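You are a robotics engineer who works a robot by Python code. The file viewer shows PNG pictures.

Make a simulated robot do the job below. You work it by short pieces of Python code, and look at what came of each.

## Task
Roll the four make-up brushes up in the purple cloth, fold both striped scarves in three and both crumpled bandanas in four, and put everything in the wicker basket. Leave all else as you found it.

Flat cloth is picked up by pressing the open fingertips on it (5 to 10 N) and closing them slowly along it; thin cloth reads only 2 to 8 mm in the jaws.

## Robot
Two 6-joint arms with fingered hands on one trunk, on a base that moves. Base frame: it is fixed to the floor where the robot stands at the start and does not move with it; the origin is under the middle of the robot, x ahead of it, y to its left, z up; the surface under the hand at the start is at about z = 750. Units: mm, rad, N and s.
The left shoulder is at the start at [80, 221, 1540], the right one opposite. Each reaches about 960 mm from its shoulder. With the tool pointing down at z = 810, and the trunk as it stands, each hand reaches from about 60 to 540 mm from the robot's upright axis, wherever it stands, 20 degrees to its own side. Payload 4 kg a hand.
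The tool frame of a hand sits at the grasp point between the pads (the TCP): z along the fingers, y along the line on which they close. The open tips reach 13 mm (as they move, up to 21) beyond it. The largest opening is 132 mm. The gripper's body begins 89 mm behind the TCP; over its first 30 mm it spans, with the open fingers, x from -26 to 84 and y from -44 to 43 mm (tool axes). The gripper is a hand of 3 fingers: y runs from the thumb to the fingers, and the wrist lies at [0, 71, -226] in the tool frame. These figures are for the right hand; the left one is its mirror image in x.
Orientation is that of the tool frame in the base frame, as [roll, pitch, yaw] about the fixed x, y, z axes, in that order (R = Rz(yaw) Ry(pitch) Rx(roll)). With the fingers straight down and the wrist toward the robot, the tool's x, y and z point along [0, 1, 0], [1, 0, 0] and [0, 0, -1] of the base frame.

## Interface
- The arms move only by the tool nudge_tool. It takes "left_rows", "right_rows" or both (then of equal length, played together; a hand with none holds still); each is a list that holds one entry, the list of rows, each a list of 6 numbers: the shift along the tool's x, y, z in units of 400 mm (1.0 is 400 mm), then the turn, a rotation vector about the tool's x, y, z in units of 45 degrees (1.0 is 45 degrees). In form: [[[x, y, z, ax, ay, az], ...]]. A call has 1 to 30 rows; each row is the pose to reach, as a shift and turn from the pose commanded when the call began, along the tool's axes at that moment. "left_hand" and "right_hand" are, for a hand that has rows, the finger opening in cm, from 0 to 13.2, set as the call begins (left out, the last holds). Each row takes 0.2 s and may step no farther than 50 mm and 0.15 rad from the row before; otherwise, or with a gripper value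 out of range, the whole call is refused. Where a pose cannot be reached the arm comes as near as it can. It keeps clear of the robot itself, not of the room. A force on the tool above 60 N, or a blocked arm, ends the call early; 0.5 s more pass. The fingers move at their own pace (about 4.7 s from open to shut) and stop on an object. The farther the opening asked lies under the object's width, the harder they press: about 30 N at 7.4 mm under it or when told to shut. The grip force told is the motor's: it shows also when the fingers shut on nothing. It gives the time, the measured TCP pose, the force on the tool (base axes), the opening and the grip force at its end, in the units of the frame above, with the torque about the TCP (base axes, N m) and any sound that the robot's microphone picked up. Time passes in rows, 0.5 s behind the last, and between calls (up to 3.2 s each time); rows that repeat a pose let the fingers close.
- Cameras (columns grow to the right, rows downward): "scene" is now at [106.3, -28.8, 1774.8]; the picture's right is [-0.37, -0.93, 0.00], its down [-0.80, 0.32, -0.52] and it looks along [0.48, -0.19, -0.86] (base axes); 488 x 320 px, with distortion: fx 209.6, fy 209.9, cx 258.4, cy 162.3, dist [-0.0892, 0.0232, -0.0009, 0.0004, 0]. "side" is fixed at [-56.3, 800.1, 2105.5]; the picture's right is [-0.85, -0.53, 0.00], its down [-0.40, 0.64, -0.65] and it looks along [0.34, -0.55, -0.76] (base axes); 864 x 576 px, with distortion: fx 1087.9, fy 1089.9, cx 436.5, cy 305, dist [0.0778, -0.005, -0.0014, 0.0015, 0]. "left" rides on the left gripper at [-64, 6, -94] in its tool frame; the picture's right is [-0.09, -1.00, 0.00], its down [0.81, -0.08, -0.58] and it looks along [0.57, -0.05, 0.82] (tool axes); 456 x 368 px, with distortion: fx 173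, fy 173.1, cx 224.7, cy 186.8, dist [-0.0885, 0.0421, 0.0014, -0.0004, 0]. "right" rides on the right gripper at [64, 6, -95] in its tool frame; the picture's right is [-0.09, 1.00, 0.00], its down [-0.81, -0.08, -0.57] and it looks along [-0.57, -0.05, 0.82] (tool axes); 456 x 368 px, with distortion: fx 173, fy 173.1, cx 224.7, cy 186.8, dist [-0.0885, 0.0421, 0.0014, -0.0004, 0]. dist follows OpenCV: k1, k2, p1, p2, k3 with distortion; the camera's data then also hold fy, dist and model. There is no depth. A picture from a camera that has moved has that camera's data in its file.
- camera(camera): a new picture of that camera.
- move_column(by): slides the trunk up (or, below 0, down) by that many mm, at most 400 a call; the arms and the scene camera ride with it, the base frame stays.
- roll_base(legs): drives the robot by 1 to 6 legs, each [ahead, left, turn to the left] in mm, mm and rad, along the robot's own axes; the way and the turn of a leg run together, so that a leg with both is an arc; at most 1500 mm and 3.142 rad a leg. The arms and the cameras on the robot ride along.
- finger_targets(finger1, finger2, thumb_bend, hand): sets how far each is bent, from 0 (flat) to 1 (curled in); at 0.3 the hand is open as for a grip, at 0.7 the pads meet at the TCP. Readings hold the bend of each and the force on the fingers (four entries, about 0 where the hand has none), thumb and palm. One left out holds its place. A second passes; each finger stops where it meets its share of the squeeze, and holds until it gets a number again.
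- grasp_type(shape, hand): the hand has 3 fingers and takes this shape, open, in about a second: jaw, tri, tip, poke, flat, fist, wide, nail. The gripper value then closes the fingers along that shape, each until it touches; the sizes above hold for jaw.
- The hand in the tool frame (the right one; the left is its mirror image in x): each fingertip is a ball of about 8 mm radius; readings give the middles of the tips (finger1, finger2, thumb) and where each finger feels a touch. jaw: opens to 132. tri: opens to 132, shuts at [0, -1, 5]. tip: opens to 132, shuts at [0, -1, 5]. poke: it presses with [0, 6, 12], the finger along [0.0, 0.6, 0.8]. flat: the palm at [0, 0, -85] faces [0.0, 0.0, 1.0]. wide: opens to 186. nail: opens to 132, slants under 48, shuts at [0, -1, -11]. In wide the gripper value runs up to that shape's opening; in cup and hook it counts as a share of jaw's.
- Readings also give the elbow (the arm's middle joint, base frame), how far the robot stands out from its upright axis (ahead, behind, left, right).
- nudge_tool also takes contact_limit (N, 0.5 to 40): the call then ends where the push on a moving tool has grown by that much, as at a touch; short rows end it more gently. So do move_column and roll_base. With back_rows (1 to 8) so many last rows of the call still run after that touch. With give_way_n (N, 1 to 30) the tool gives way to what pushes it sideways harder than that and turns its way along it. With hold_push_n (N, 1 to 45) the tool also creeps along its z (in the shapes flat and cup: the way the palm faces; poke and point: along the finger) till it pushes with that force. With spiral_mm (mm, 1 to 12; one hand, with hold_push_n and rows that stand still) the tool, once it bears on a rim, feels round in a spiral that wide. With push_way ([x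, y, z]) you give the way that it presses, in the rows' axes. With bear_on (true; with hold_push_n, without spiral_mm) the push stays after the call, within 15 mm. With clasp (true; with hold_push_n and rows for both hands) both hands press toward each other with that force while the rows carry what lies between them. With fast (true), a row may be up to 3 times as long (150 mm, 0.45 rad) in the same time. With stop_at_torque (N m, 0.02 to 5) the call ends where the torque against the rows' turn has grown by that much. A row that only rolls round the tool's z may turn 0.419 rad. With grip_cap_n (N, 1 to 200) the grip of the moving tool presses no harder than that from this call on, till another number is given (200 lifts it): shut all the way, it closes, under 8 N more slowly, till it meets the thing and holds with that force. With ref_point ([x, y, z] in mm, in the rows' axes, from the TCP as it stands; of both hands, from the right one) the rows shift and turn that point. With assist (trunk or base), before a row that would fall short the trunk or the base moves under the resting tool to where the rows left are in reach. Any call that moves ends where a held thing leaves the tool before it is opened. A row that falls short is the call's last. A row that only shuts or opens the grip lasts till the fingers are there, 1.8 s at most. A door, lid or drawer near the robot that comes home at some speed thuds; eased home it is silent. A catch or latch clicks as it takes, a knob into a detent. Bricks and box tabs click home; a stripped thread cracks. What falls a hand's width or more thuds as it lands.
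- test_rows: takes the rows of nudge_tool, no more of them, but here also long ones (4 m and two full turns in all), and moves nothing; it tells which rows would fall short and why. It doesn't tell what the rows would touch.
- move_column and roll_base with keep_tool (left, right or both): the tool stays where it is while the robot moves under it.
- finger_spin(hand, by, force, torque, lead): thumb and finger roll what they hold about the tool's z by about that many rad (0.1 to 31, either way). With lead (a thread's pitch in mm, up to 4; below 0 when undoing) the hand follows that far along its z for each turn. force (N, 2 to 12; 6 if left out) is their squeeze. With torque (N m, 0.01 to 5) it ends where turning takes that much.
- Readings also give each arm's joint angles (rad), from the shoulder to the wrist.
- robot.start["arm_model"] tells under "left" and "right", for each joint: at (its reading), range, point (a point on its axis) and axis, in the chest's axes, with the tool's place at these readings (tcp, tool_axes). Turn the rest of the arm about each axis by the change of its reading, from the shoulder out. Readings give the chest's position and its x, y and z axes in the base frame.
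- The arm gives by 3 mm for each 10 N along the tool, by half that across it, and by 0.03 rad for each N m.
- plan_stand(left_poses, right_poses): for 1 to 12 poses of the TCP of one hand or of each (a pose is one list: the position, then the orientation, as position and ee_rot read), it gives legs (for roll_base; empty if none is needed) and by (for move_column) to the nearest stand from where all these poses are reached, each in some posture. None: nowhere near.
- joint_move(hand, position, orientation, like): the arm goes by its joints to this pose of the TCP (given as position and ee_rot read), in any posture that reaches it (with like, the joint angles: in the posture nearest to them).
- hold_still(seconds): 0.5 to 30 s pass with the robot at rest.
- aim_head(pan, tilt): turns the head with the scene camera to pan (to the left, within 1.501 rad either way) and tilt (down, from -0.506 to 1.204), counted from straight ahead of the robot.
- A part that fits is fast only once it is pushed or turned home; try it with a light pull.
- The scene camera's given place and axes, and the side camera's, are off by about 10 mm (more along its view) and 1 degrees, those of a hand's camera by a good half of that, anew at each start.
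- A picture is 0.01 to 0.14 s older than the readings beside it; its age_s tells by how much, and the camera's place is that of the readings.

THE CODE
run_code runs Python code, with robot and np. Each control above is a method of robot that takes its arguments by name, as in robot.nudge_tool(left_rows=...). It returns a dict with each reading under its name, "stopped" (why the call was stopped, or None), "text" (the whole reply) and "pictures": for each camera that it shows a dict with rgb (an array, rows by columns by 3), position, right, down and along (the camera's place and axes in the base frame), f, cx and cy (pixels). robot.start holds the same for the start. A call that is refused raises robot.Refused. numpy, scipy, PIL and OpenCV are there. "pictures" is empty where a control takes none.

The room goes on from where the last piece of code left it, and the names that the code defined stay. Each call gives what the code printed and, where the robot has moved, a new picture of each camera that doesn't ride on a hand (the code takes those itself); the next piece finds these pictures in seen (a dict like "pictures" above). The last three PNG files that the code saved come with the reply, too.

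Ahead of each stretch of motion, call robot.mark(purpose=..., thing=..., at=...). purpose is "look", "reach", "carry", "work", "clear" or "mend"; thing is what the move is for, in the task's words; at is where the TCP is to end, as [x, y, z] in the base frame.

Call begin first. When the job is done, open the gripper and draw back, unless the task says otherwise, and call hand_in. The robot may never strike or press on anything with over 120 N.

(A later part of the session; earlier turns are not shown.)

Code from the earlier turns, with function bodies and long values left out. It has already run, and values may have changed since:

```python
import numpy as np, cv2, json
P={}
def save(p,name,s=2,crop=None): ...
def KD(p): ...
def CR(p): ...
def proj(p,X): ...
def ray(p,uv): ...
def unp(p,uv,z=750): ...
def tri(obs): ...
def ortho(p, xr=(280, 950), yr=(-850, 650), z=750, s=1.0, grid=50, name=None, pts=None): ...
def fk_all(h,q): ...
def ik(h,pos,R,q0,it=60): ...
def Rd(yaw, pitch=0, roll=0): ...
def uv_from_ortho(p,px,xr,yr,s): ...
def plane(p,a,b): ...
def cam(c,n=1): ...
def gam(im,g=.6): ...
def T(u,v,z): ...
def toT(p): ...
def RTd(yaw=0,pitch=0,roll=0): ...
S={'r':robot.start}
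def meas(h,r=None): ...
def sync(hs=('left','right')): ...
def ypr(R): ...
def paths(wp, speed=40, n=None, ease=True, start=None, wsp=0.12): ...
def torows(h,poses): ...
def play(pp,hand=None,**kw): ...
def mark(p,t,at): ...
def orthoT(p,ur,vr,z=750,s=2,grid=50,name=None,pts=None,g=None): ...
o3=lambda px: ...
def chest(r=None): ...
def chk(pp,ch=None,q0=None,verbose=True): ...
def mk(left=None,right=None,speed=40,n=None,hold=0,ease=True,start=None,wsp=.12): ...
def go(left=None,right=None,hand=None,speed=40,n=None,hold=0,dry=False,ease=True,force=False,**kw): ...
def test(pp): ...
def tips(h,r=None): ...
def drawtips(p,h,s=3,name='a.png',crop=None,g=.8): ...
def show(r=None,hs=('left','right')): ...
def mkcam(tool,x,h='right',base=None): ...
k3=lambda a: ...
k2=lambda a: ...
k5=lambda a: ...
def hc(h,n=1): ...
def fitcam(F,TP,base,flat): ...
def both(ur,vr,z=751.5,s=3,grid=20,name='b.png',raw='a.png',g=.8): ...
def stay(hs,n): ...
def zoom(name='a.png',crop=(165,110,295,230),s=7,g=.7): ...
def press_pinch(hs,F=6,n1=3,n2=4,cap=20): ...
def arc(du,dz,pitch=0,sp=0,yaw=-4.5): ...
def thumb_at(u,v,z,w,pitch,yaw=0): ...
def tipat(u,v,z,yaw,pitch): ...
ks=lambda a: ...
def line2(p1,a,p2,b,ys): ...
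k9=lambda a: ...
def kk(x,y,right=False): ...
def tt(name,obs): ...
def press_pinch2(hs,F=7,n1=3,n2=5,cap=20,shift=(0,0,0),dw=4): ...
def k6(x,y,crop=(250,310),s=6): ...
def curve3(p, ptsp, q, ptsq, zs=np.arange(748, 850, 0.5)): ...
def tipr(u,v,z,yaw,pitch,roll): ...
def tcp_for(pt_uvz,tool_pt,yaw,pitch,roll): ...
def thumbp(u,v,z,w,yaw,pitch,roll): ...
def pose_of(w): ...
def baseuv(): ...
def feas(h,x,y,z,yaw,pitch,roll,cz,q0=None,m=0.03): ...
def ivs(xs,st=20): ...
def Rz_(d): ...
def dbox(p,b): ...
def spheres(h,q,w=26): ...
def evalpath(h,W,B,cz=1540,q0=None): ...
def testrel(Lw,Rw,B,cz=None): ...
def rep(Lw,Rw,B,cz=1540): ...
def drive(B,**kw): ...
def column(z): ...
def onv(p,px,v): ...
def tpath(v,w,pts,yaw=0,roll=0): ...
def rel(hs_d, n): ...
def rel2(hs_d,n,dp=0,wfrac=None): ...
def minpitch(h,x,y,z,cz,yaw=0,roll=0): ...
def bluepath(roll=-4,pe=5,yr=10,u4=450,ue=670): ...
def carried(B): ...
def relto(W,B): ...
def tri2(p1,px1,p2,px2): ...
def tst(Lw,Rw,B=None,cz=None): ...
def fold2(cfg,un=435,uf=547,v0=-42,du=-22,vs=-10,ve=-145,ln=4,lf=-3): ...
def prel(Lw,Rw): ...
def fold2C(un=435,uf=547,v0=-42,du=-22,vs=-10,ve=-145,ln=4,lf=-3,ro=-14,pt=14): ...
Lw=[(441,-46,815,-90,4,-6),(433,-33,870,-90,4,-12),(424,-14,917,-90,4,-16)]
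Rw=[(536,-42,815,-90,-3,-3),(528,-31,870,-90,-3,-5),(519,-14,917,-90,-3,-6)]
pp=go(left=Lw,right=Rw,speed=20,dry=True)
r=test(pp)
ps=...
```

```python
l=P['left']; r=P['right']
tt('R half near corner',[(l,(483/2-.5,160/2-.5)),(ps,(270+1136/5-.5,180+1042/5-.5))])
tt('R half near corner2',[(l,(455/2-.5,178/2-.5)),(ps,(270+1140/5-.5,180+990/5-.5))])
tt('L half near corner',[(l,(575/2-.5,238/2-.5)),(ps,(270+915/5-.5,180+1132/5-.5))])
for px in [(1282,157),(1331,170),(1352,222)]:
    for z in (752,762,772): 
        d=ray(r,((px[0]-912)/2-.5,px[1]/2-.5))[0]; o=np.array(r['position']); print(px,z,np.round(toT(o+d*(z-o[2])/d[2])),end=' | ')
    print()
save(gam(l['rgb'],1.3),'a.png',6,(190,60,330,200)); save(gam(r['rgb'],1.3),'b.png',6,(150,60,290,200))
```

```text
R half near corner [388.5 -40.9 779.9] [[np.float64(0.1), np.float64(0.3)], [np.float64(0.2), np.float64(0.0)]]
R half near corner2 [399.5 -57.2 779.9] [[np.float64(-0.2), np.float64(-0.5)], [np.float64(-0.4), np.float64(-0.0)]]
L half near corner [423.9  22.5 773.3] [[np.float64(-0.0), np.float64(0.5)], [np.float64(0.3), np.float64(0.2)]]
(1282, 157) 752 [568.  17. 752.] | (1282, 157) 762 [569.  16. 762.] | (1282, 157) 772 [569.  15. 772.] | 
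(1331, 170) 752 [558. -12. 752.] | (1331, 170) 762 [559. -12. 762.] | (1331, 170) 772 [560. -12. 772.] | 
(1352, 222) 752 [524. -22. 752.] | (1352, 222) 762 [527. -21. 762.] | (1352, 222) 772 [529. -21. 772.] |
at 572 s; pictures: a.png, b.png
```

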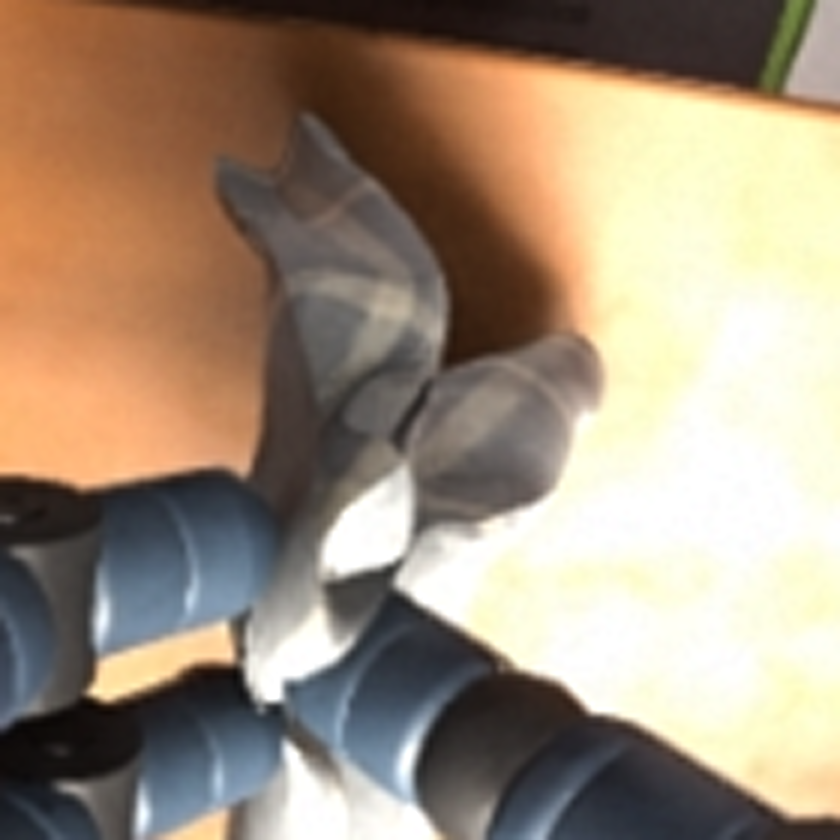

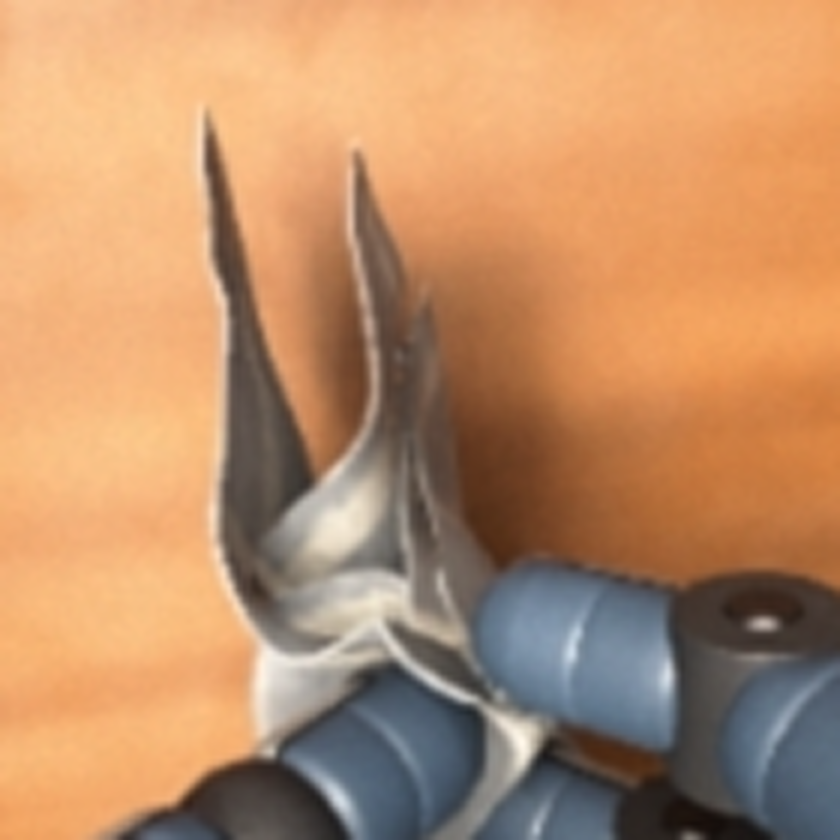

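```python
W=[(30,914,-14),(58,906,-13),(25,897,-13),(-15,882,-12),(-70,832,-10),(-125,781,-7)]
Lw=[(426,v,z,-90,4,ro) for v,z,ro in W]; Rw=[(521,v,z,-90,-3,ro*.5) for v,z,ro in W]
p1=go(left=Lw[:2],right=Rw[:2],speed=20,dry=True); r=test(p1); t2=tst(Lw,Rw); print(t2)
if 'fall short' not in r['text']+str(t2):
    mark('work','grey bandana',(426,-125,781))
    play(p1)
    go(left=Lw[2:],right=Rw[2:],speed=17); show()
    both((370,600),((-190,60),(-190,60)),z=756,s=3,g=1.2)
    ps=cam('side',3);save(ps,'c.png',5,(270,180,590,480))
```

```text
chk left 6 rows; bad [] margin(rad,joint,row) (0.21, 5.0, 0.0) maxdq 0.05
 chk right 6 rows; bad [] margin(rad,joint,row) (0.39, 6.0, 5.0) maxdq 0.05
test 6 rows: ['every row is in reach']
['every row is in reach']
t 578.6 stop  base [ 288. -106.] 0.1 chest z 1566.7
  left uvz [ 425.4 -125.7  781.5] ypr [-90.2   3.9  -7. ] F [1.1 0.1 0.7] w 0.0 g 20.3 ff [0.0, 0.0, 0.0, 0.1, 0.0, 0.1] q [-1.43 -0.13  1.27 -0.13 -1.71 -0.1 ]
  right uvz [ 521.1 -127.   780.3] ypr [-90.2  -3.2  -3.7] F [-2.4  0.7  0.5] w 1.7 g 20.2 ff [0.1, 0.0, 0.0, 0.2, 0.0, 0.0] q [-0.72 -0.29  1.4   0.7  -0.82  1.91]
at 579 s; pictures: scene, side, a.png, b.png, c.png
```

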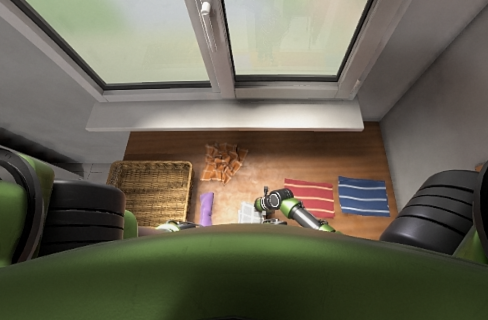

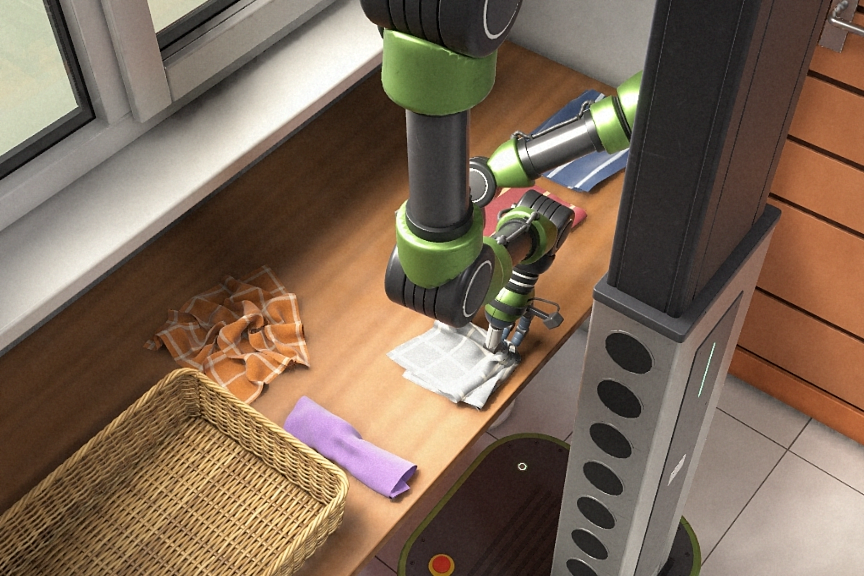

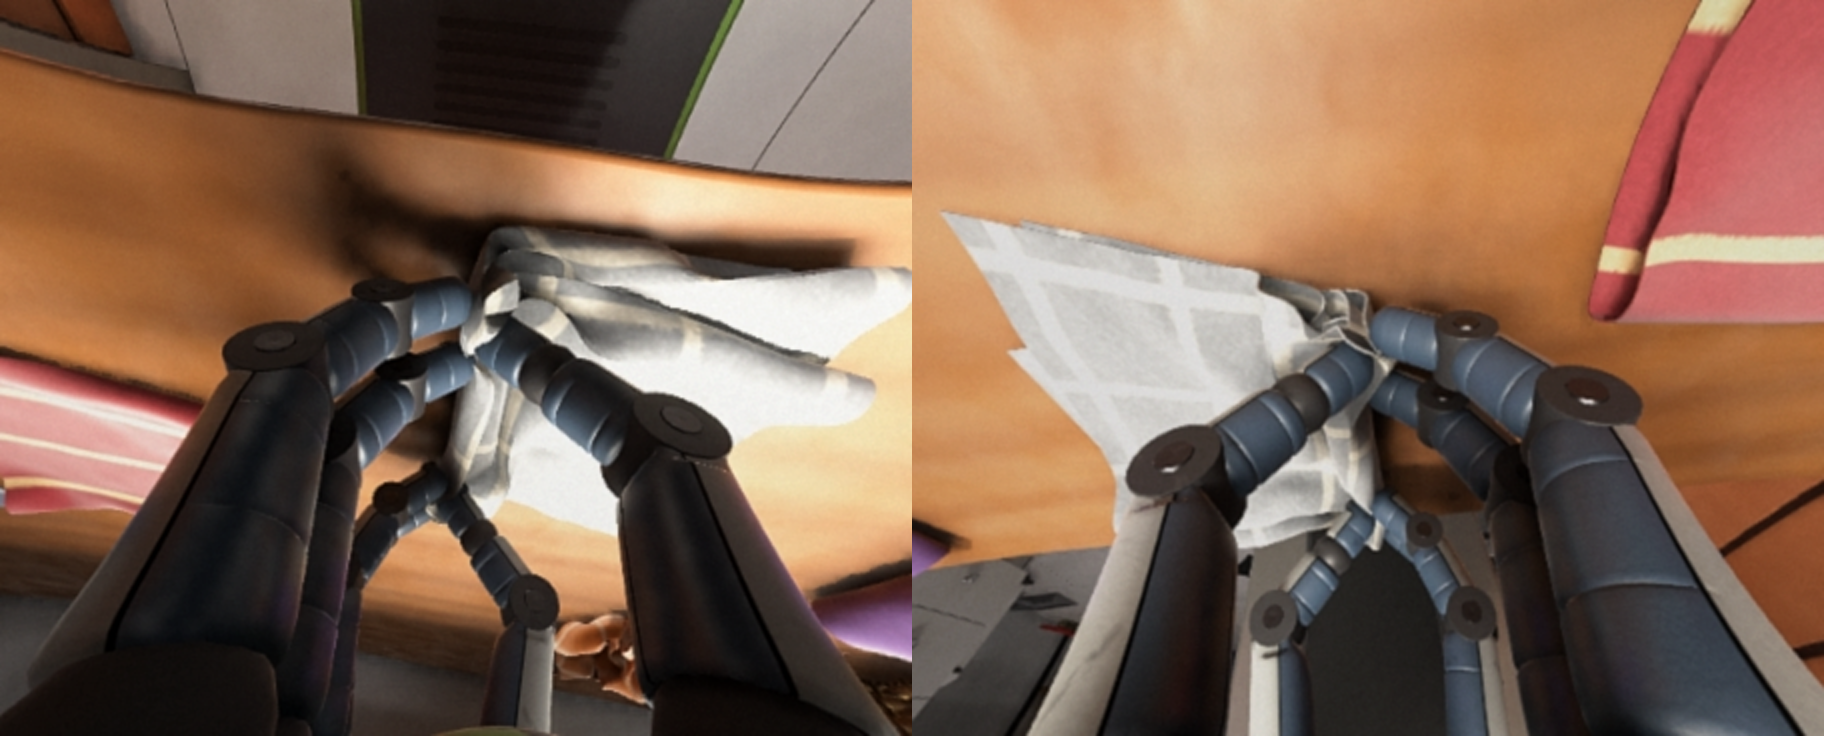

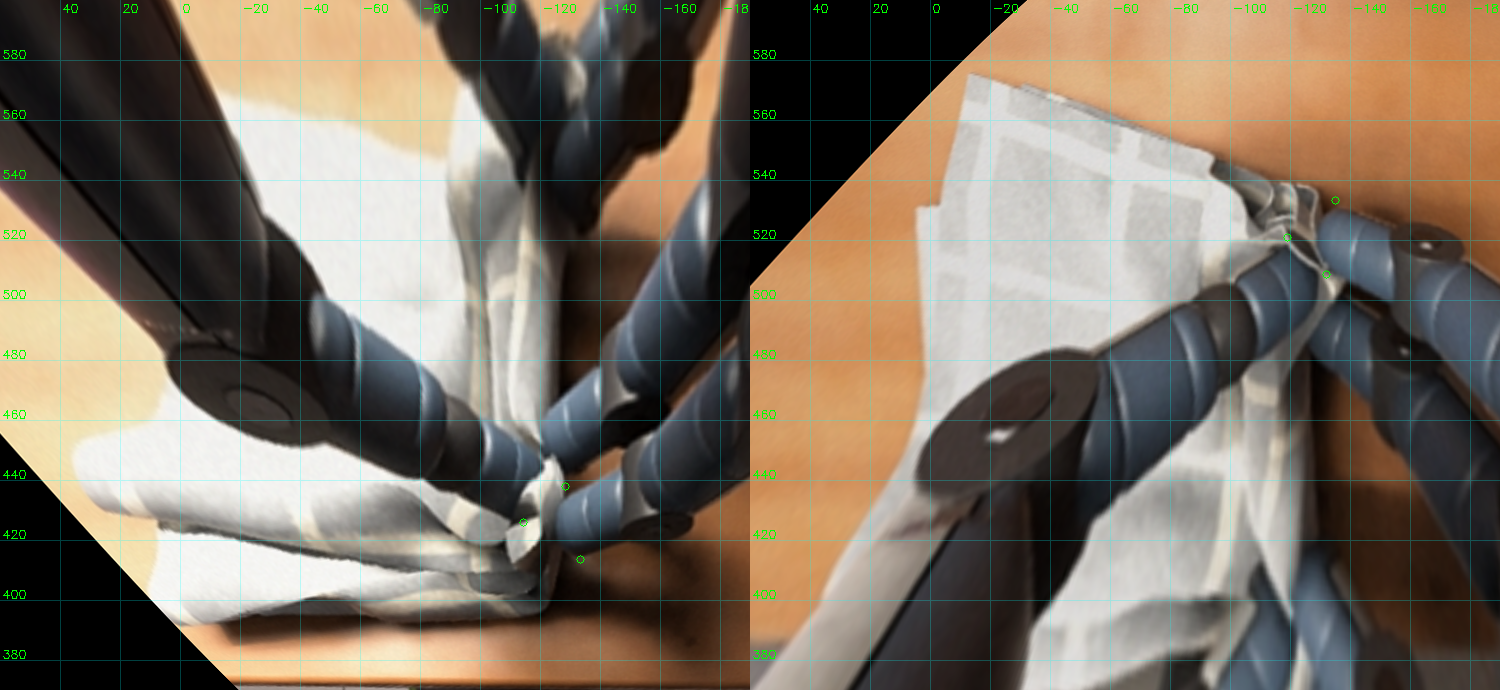

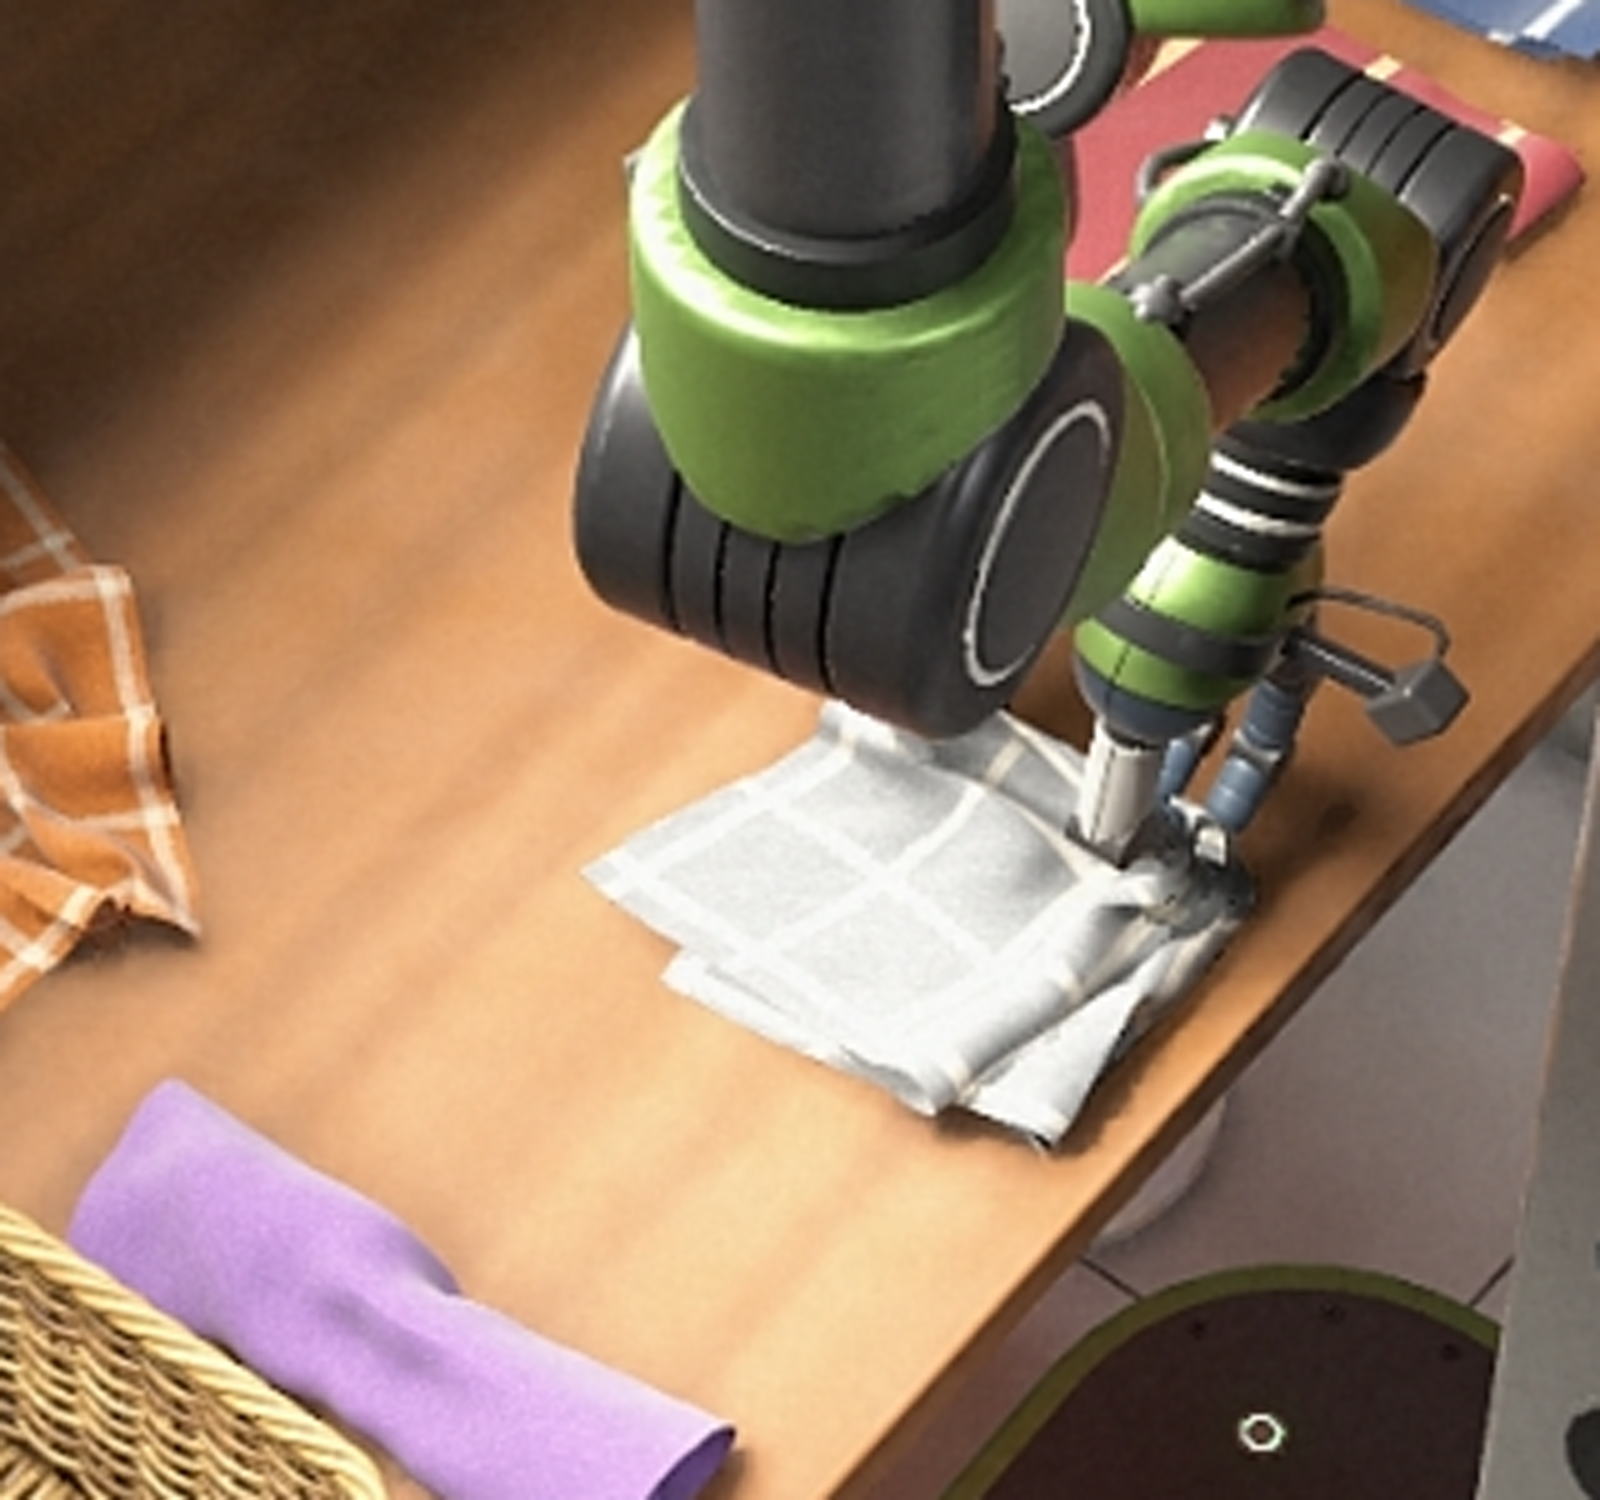

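```python
mark('mend','grey bandana',(566,-48,775))
Rw=[(521,-129,781,-90,-3,-3.5),(521,-131,783,-90,-3,-3.5),(523,-128,803,-90,-3,-5),(550,-80,805,-90,-2,-8),thumbp(566,-22,780,36,-90,-1,-11)]
p1=go(right=Rw[:2],n=6,ease=False,dry=True); 
print(tst([(425.4,-125.7,781.5,-90,4,-7)]*5,Rw))
play(p1,hand={'right':36}); go(right=Rw[2:],speed=20); show()
print(np.round(toT(tips('right')),1))
both((370,620),((-190,60),(-190,60)),z=755,s=3,g=1.3)
ps=cam('side',3);save(ps,'c.png',6,(330,240,570,440))
```

```text
chk right 6 rows; bad [] margin(rad,joint,row) (0.85, 2.0, 5.0) maxdq 0.01
['every row is in reach']
t 583.1 stop  base [ 288. -106.] 0.1 chest z 1566.7
  left uvz [ 425.2 -125.3  781.5] ypr [-90.    3.9  -7. ] F [-0.6  0.1  0.7] w 0.0 g 20.0 ff [0.0, 0.0, 0.0, 0.1, 0.0, 0.0] q [-1.43 -0.13  1.27 -0.13 -1.71 -0.1 ]
  right uvz [566.1 -47.4 788.2] ypr [-90.   -1.1 -11.2] F [-1.   0.1 -0.1] w 36.8 g 0.1 ff [0.0, 0.0, 0.0, 0.0, 0.0, 0.0] q [-0.9  -0.04  1.22  0.44 -0.82  2.24]
[[578.4 -73.3 788.1]
 [554.  -73.8 788.3]
 [567.  -20.6 779.2]]
at 583 s; pictures: scene, side, a.png, b.png, c.png
```

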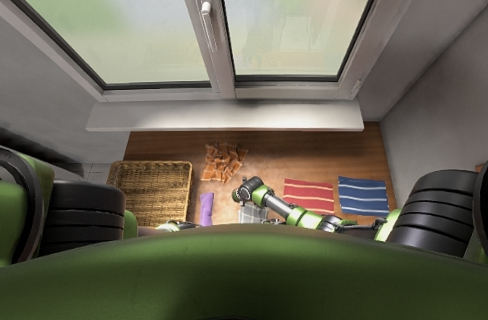

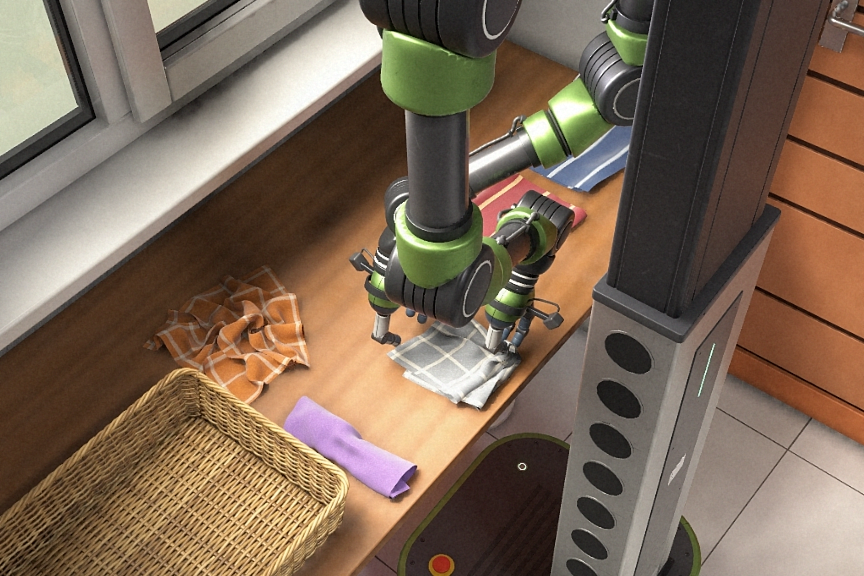

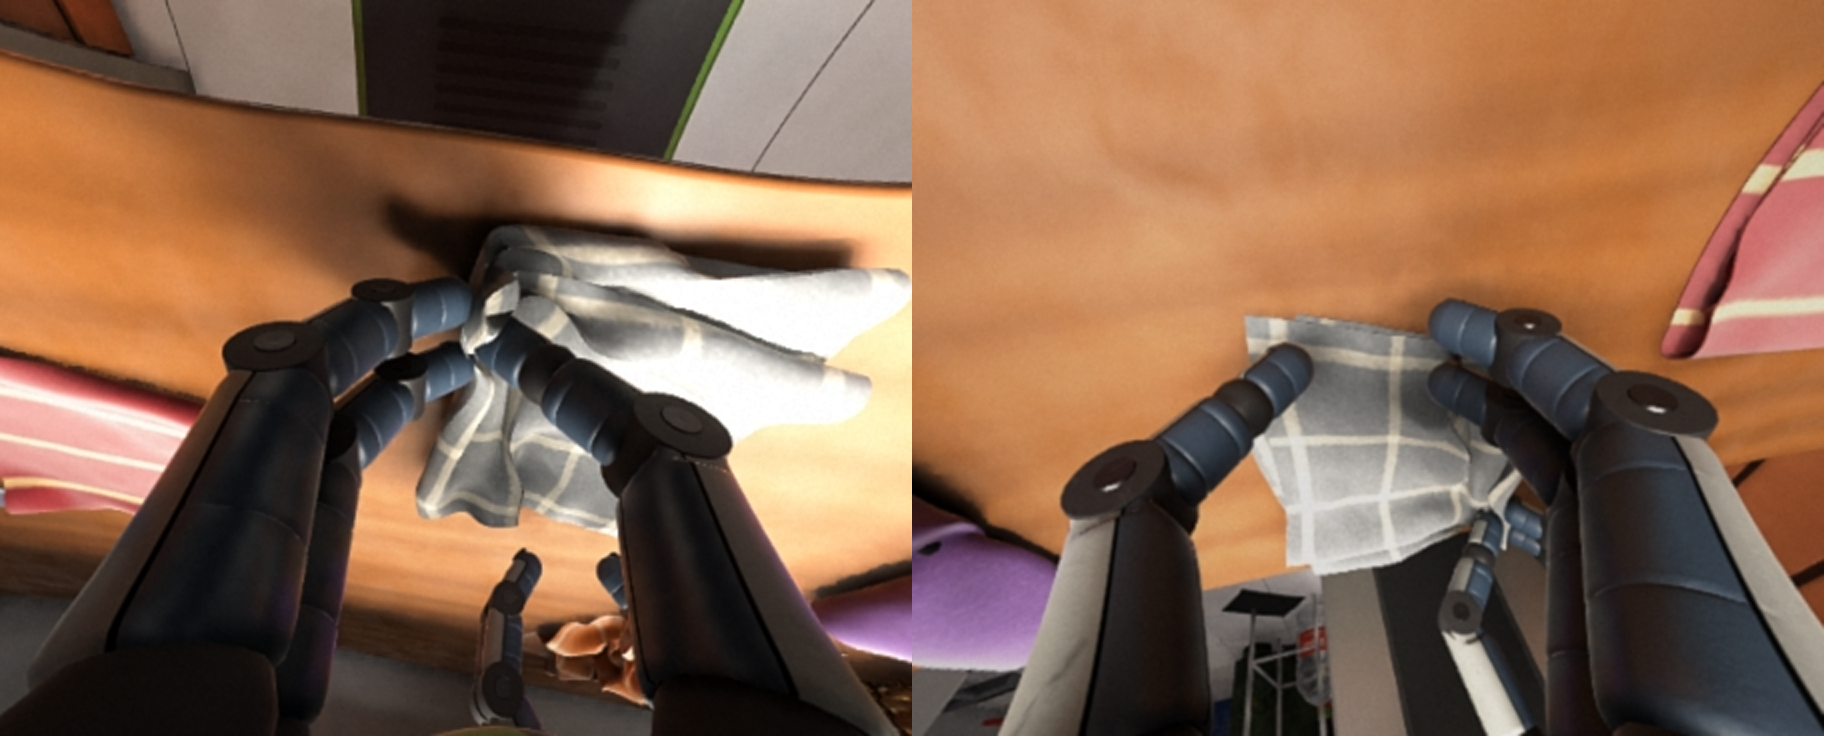

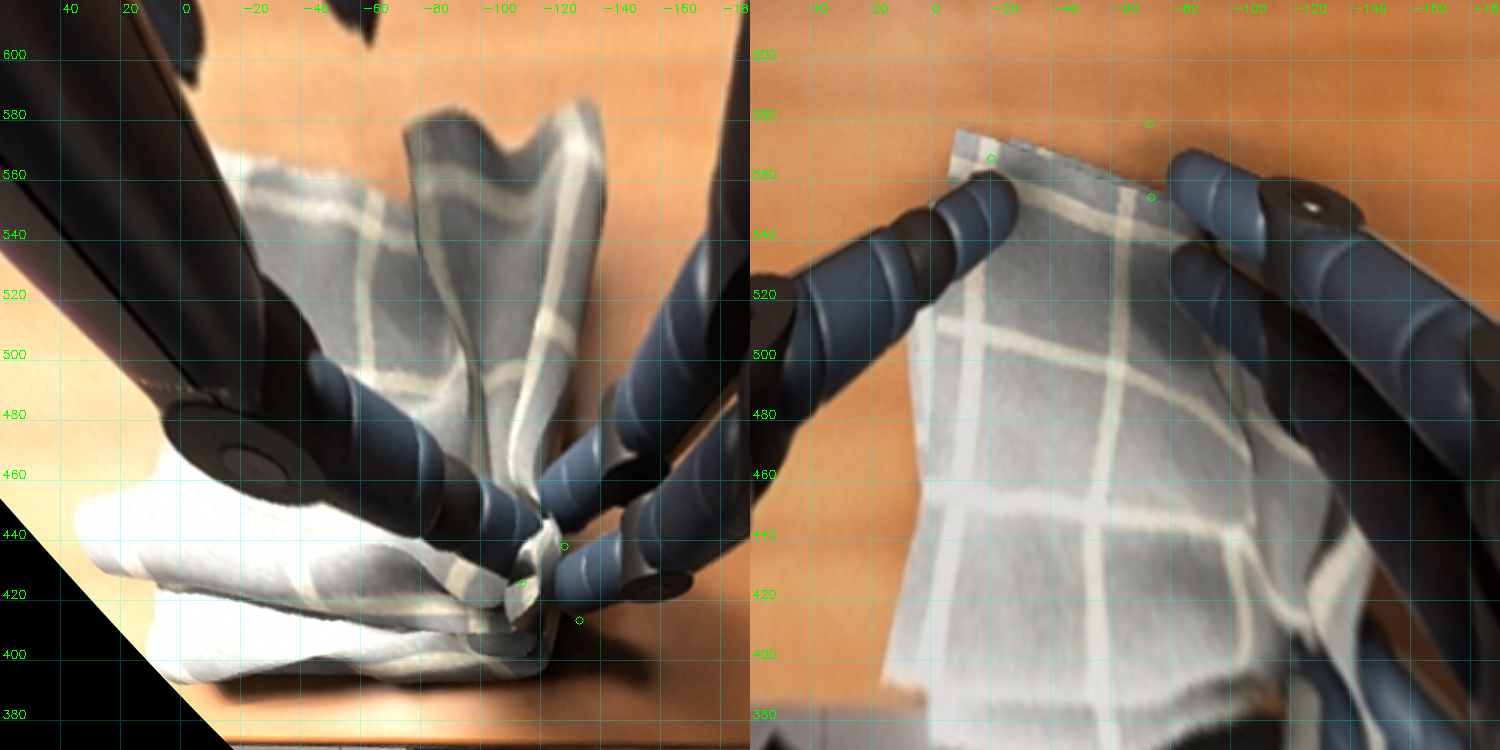

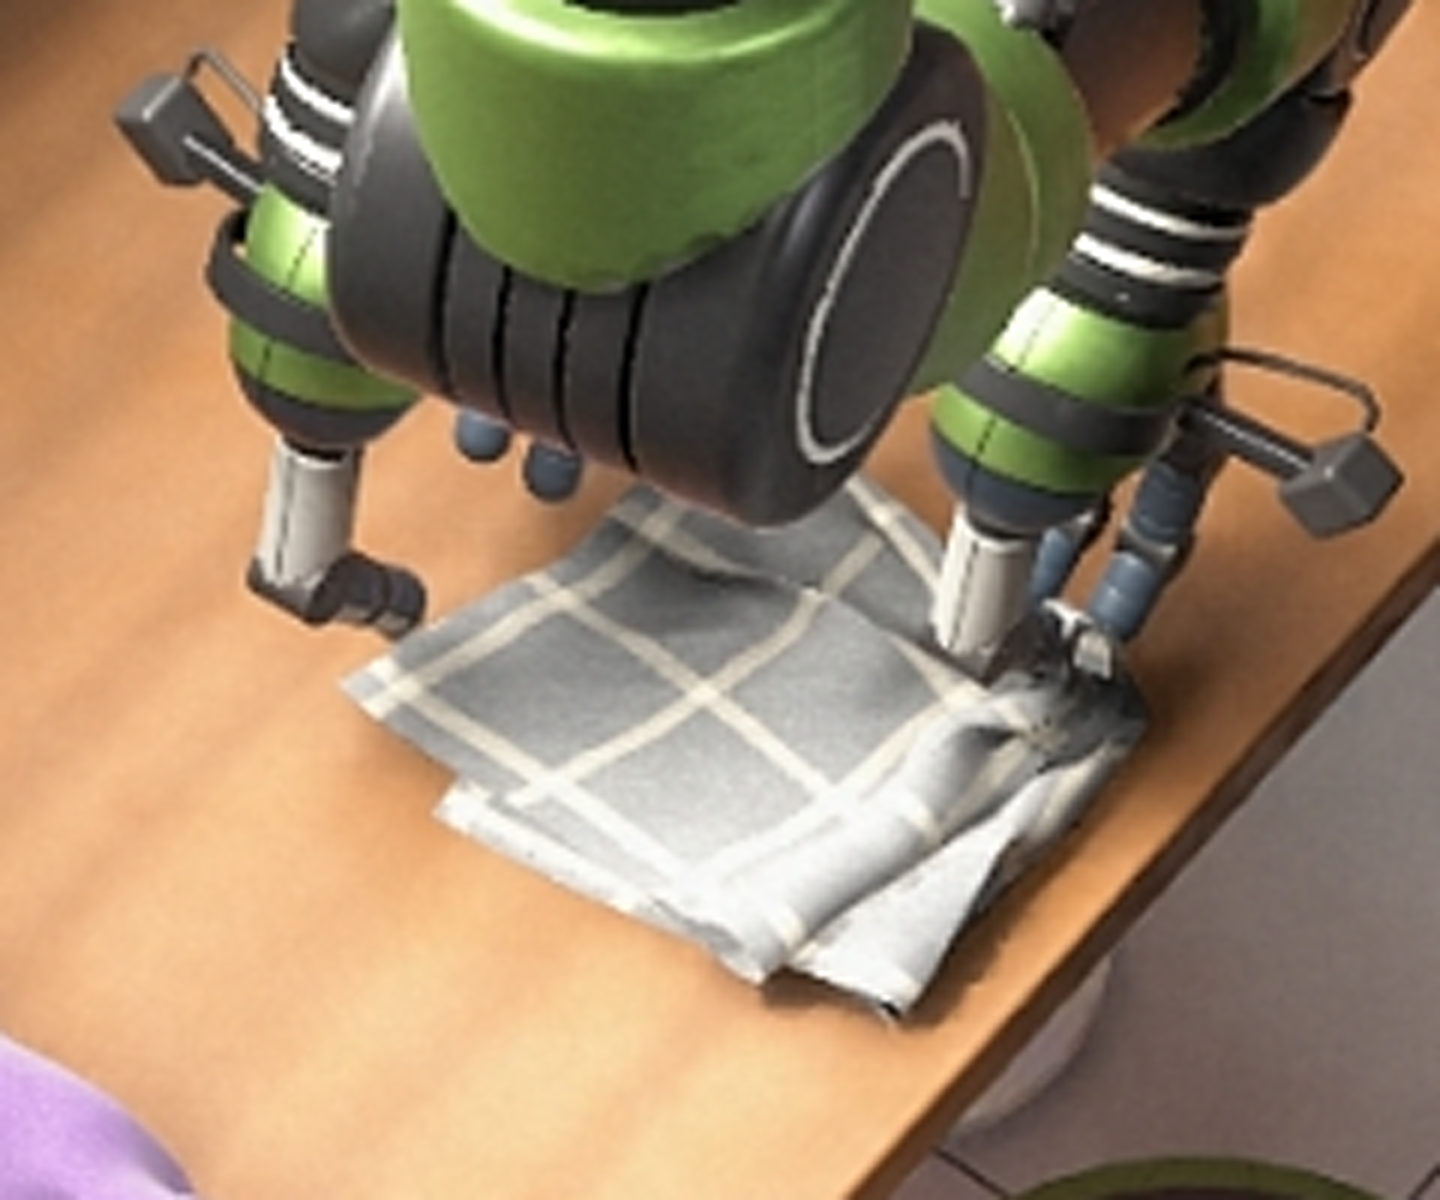

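```python
piv=np.array([425,-122.]); a0=np.degrees(np.arctan2(89,138)); rr=164
go(right=[thumbp(563,-33,762,36,-90,-1,-15)],speed=10)
play(stay(['right'],3),hold_push_n=3); show(hs=['right'])
zt=toT(tips('right'))[2][2]
Rw=[thumbp(piv[0]+rr*np.cos(np.radians(a)),piv[1]+rr*np.sin(np.radians(a)),zt,36,-90+(a-a0),-1,-15) for a in (a0+4.5,a0+9,a0+13.5)]
pp=go(right=Rw,n=7,dry=True); r=test(pp)
if 'fall short' not in r['text']:
    play(pp,hold_push_n=3); show()
    both((370,620),((-190,60),(-190,60)),z=755,s=3,g=1.3)
    ps=cam('side',3);save(ps,'c.png',6,(330,240,570,440))
```

```text
t 585.3 stop  base [ 288. -106.] 0.1 chest z 1566.7
  right uvz [563.4 -56.9 772.1] ypr [-90.   -1.3 -14.8] F [-1.6  0.6  4.2] w 34.6 g 0.1 ff [0.1, 0.1, 0.0, 0.1, 0.1, 0.0] q [-0.92 -0.01  1.13  0.38 -0.81  2.28]
  extra {'left_mean force': [-0.41, 0.26, 0.55], 'right_mean force': [-0.49, 0.88, 2.43]}
 chk right 7 rows; bad [] margin(rad,joint,row) (0.75, 6.0, 0.0) maxdq 0.04
test 7 rows: ['every row is in reach']
t 587.3 stop  base [ 288. -106.] 0.1 chest z 1566.7
  left uvz [ 425.1 -125.5  781.4] ypr [-90.    3.9  -7. ] F [-0.2  0.6  0.9] w 0.0 g 20.1 ff [0.0, 0.0, 0.0, 0.1, 0.0, 0.0] q [-1.43 -0.13  1.27 -0.13 -1.71 -0.1 ]
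  right uvz [545.6 -28.3 771.2] ypr [-76.6  -0.6 -15.3] F [ 0.9 -1.8  8.1] w 34.2 g 0.1 ff [0.0, 0.0, 0.0, 0.1, 3.6, 0.0] q [-0.98  0.06  1.04  0.47 -0.89  2.09]
  extra {'right_touch': [None, None, [4.9, -26.7, 13.6]]}
at 587 s; pictures: scene, side, a.png, b.png, c.png
```

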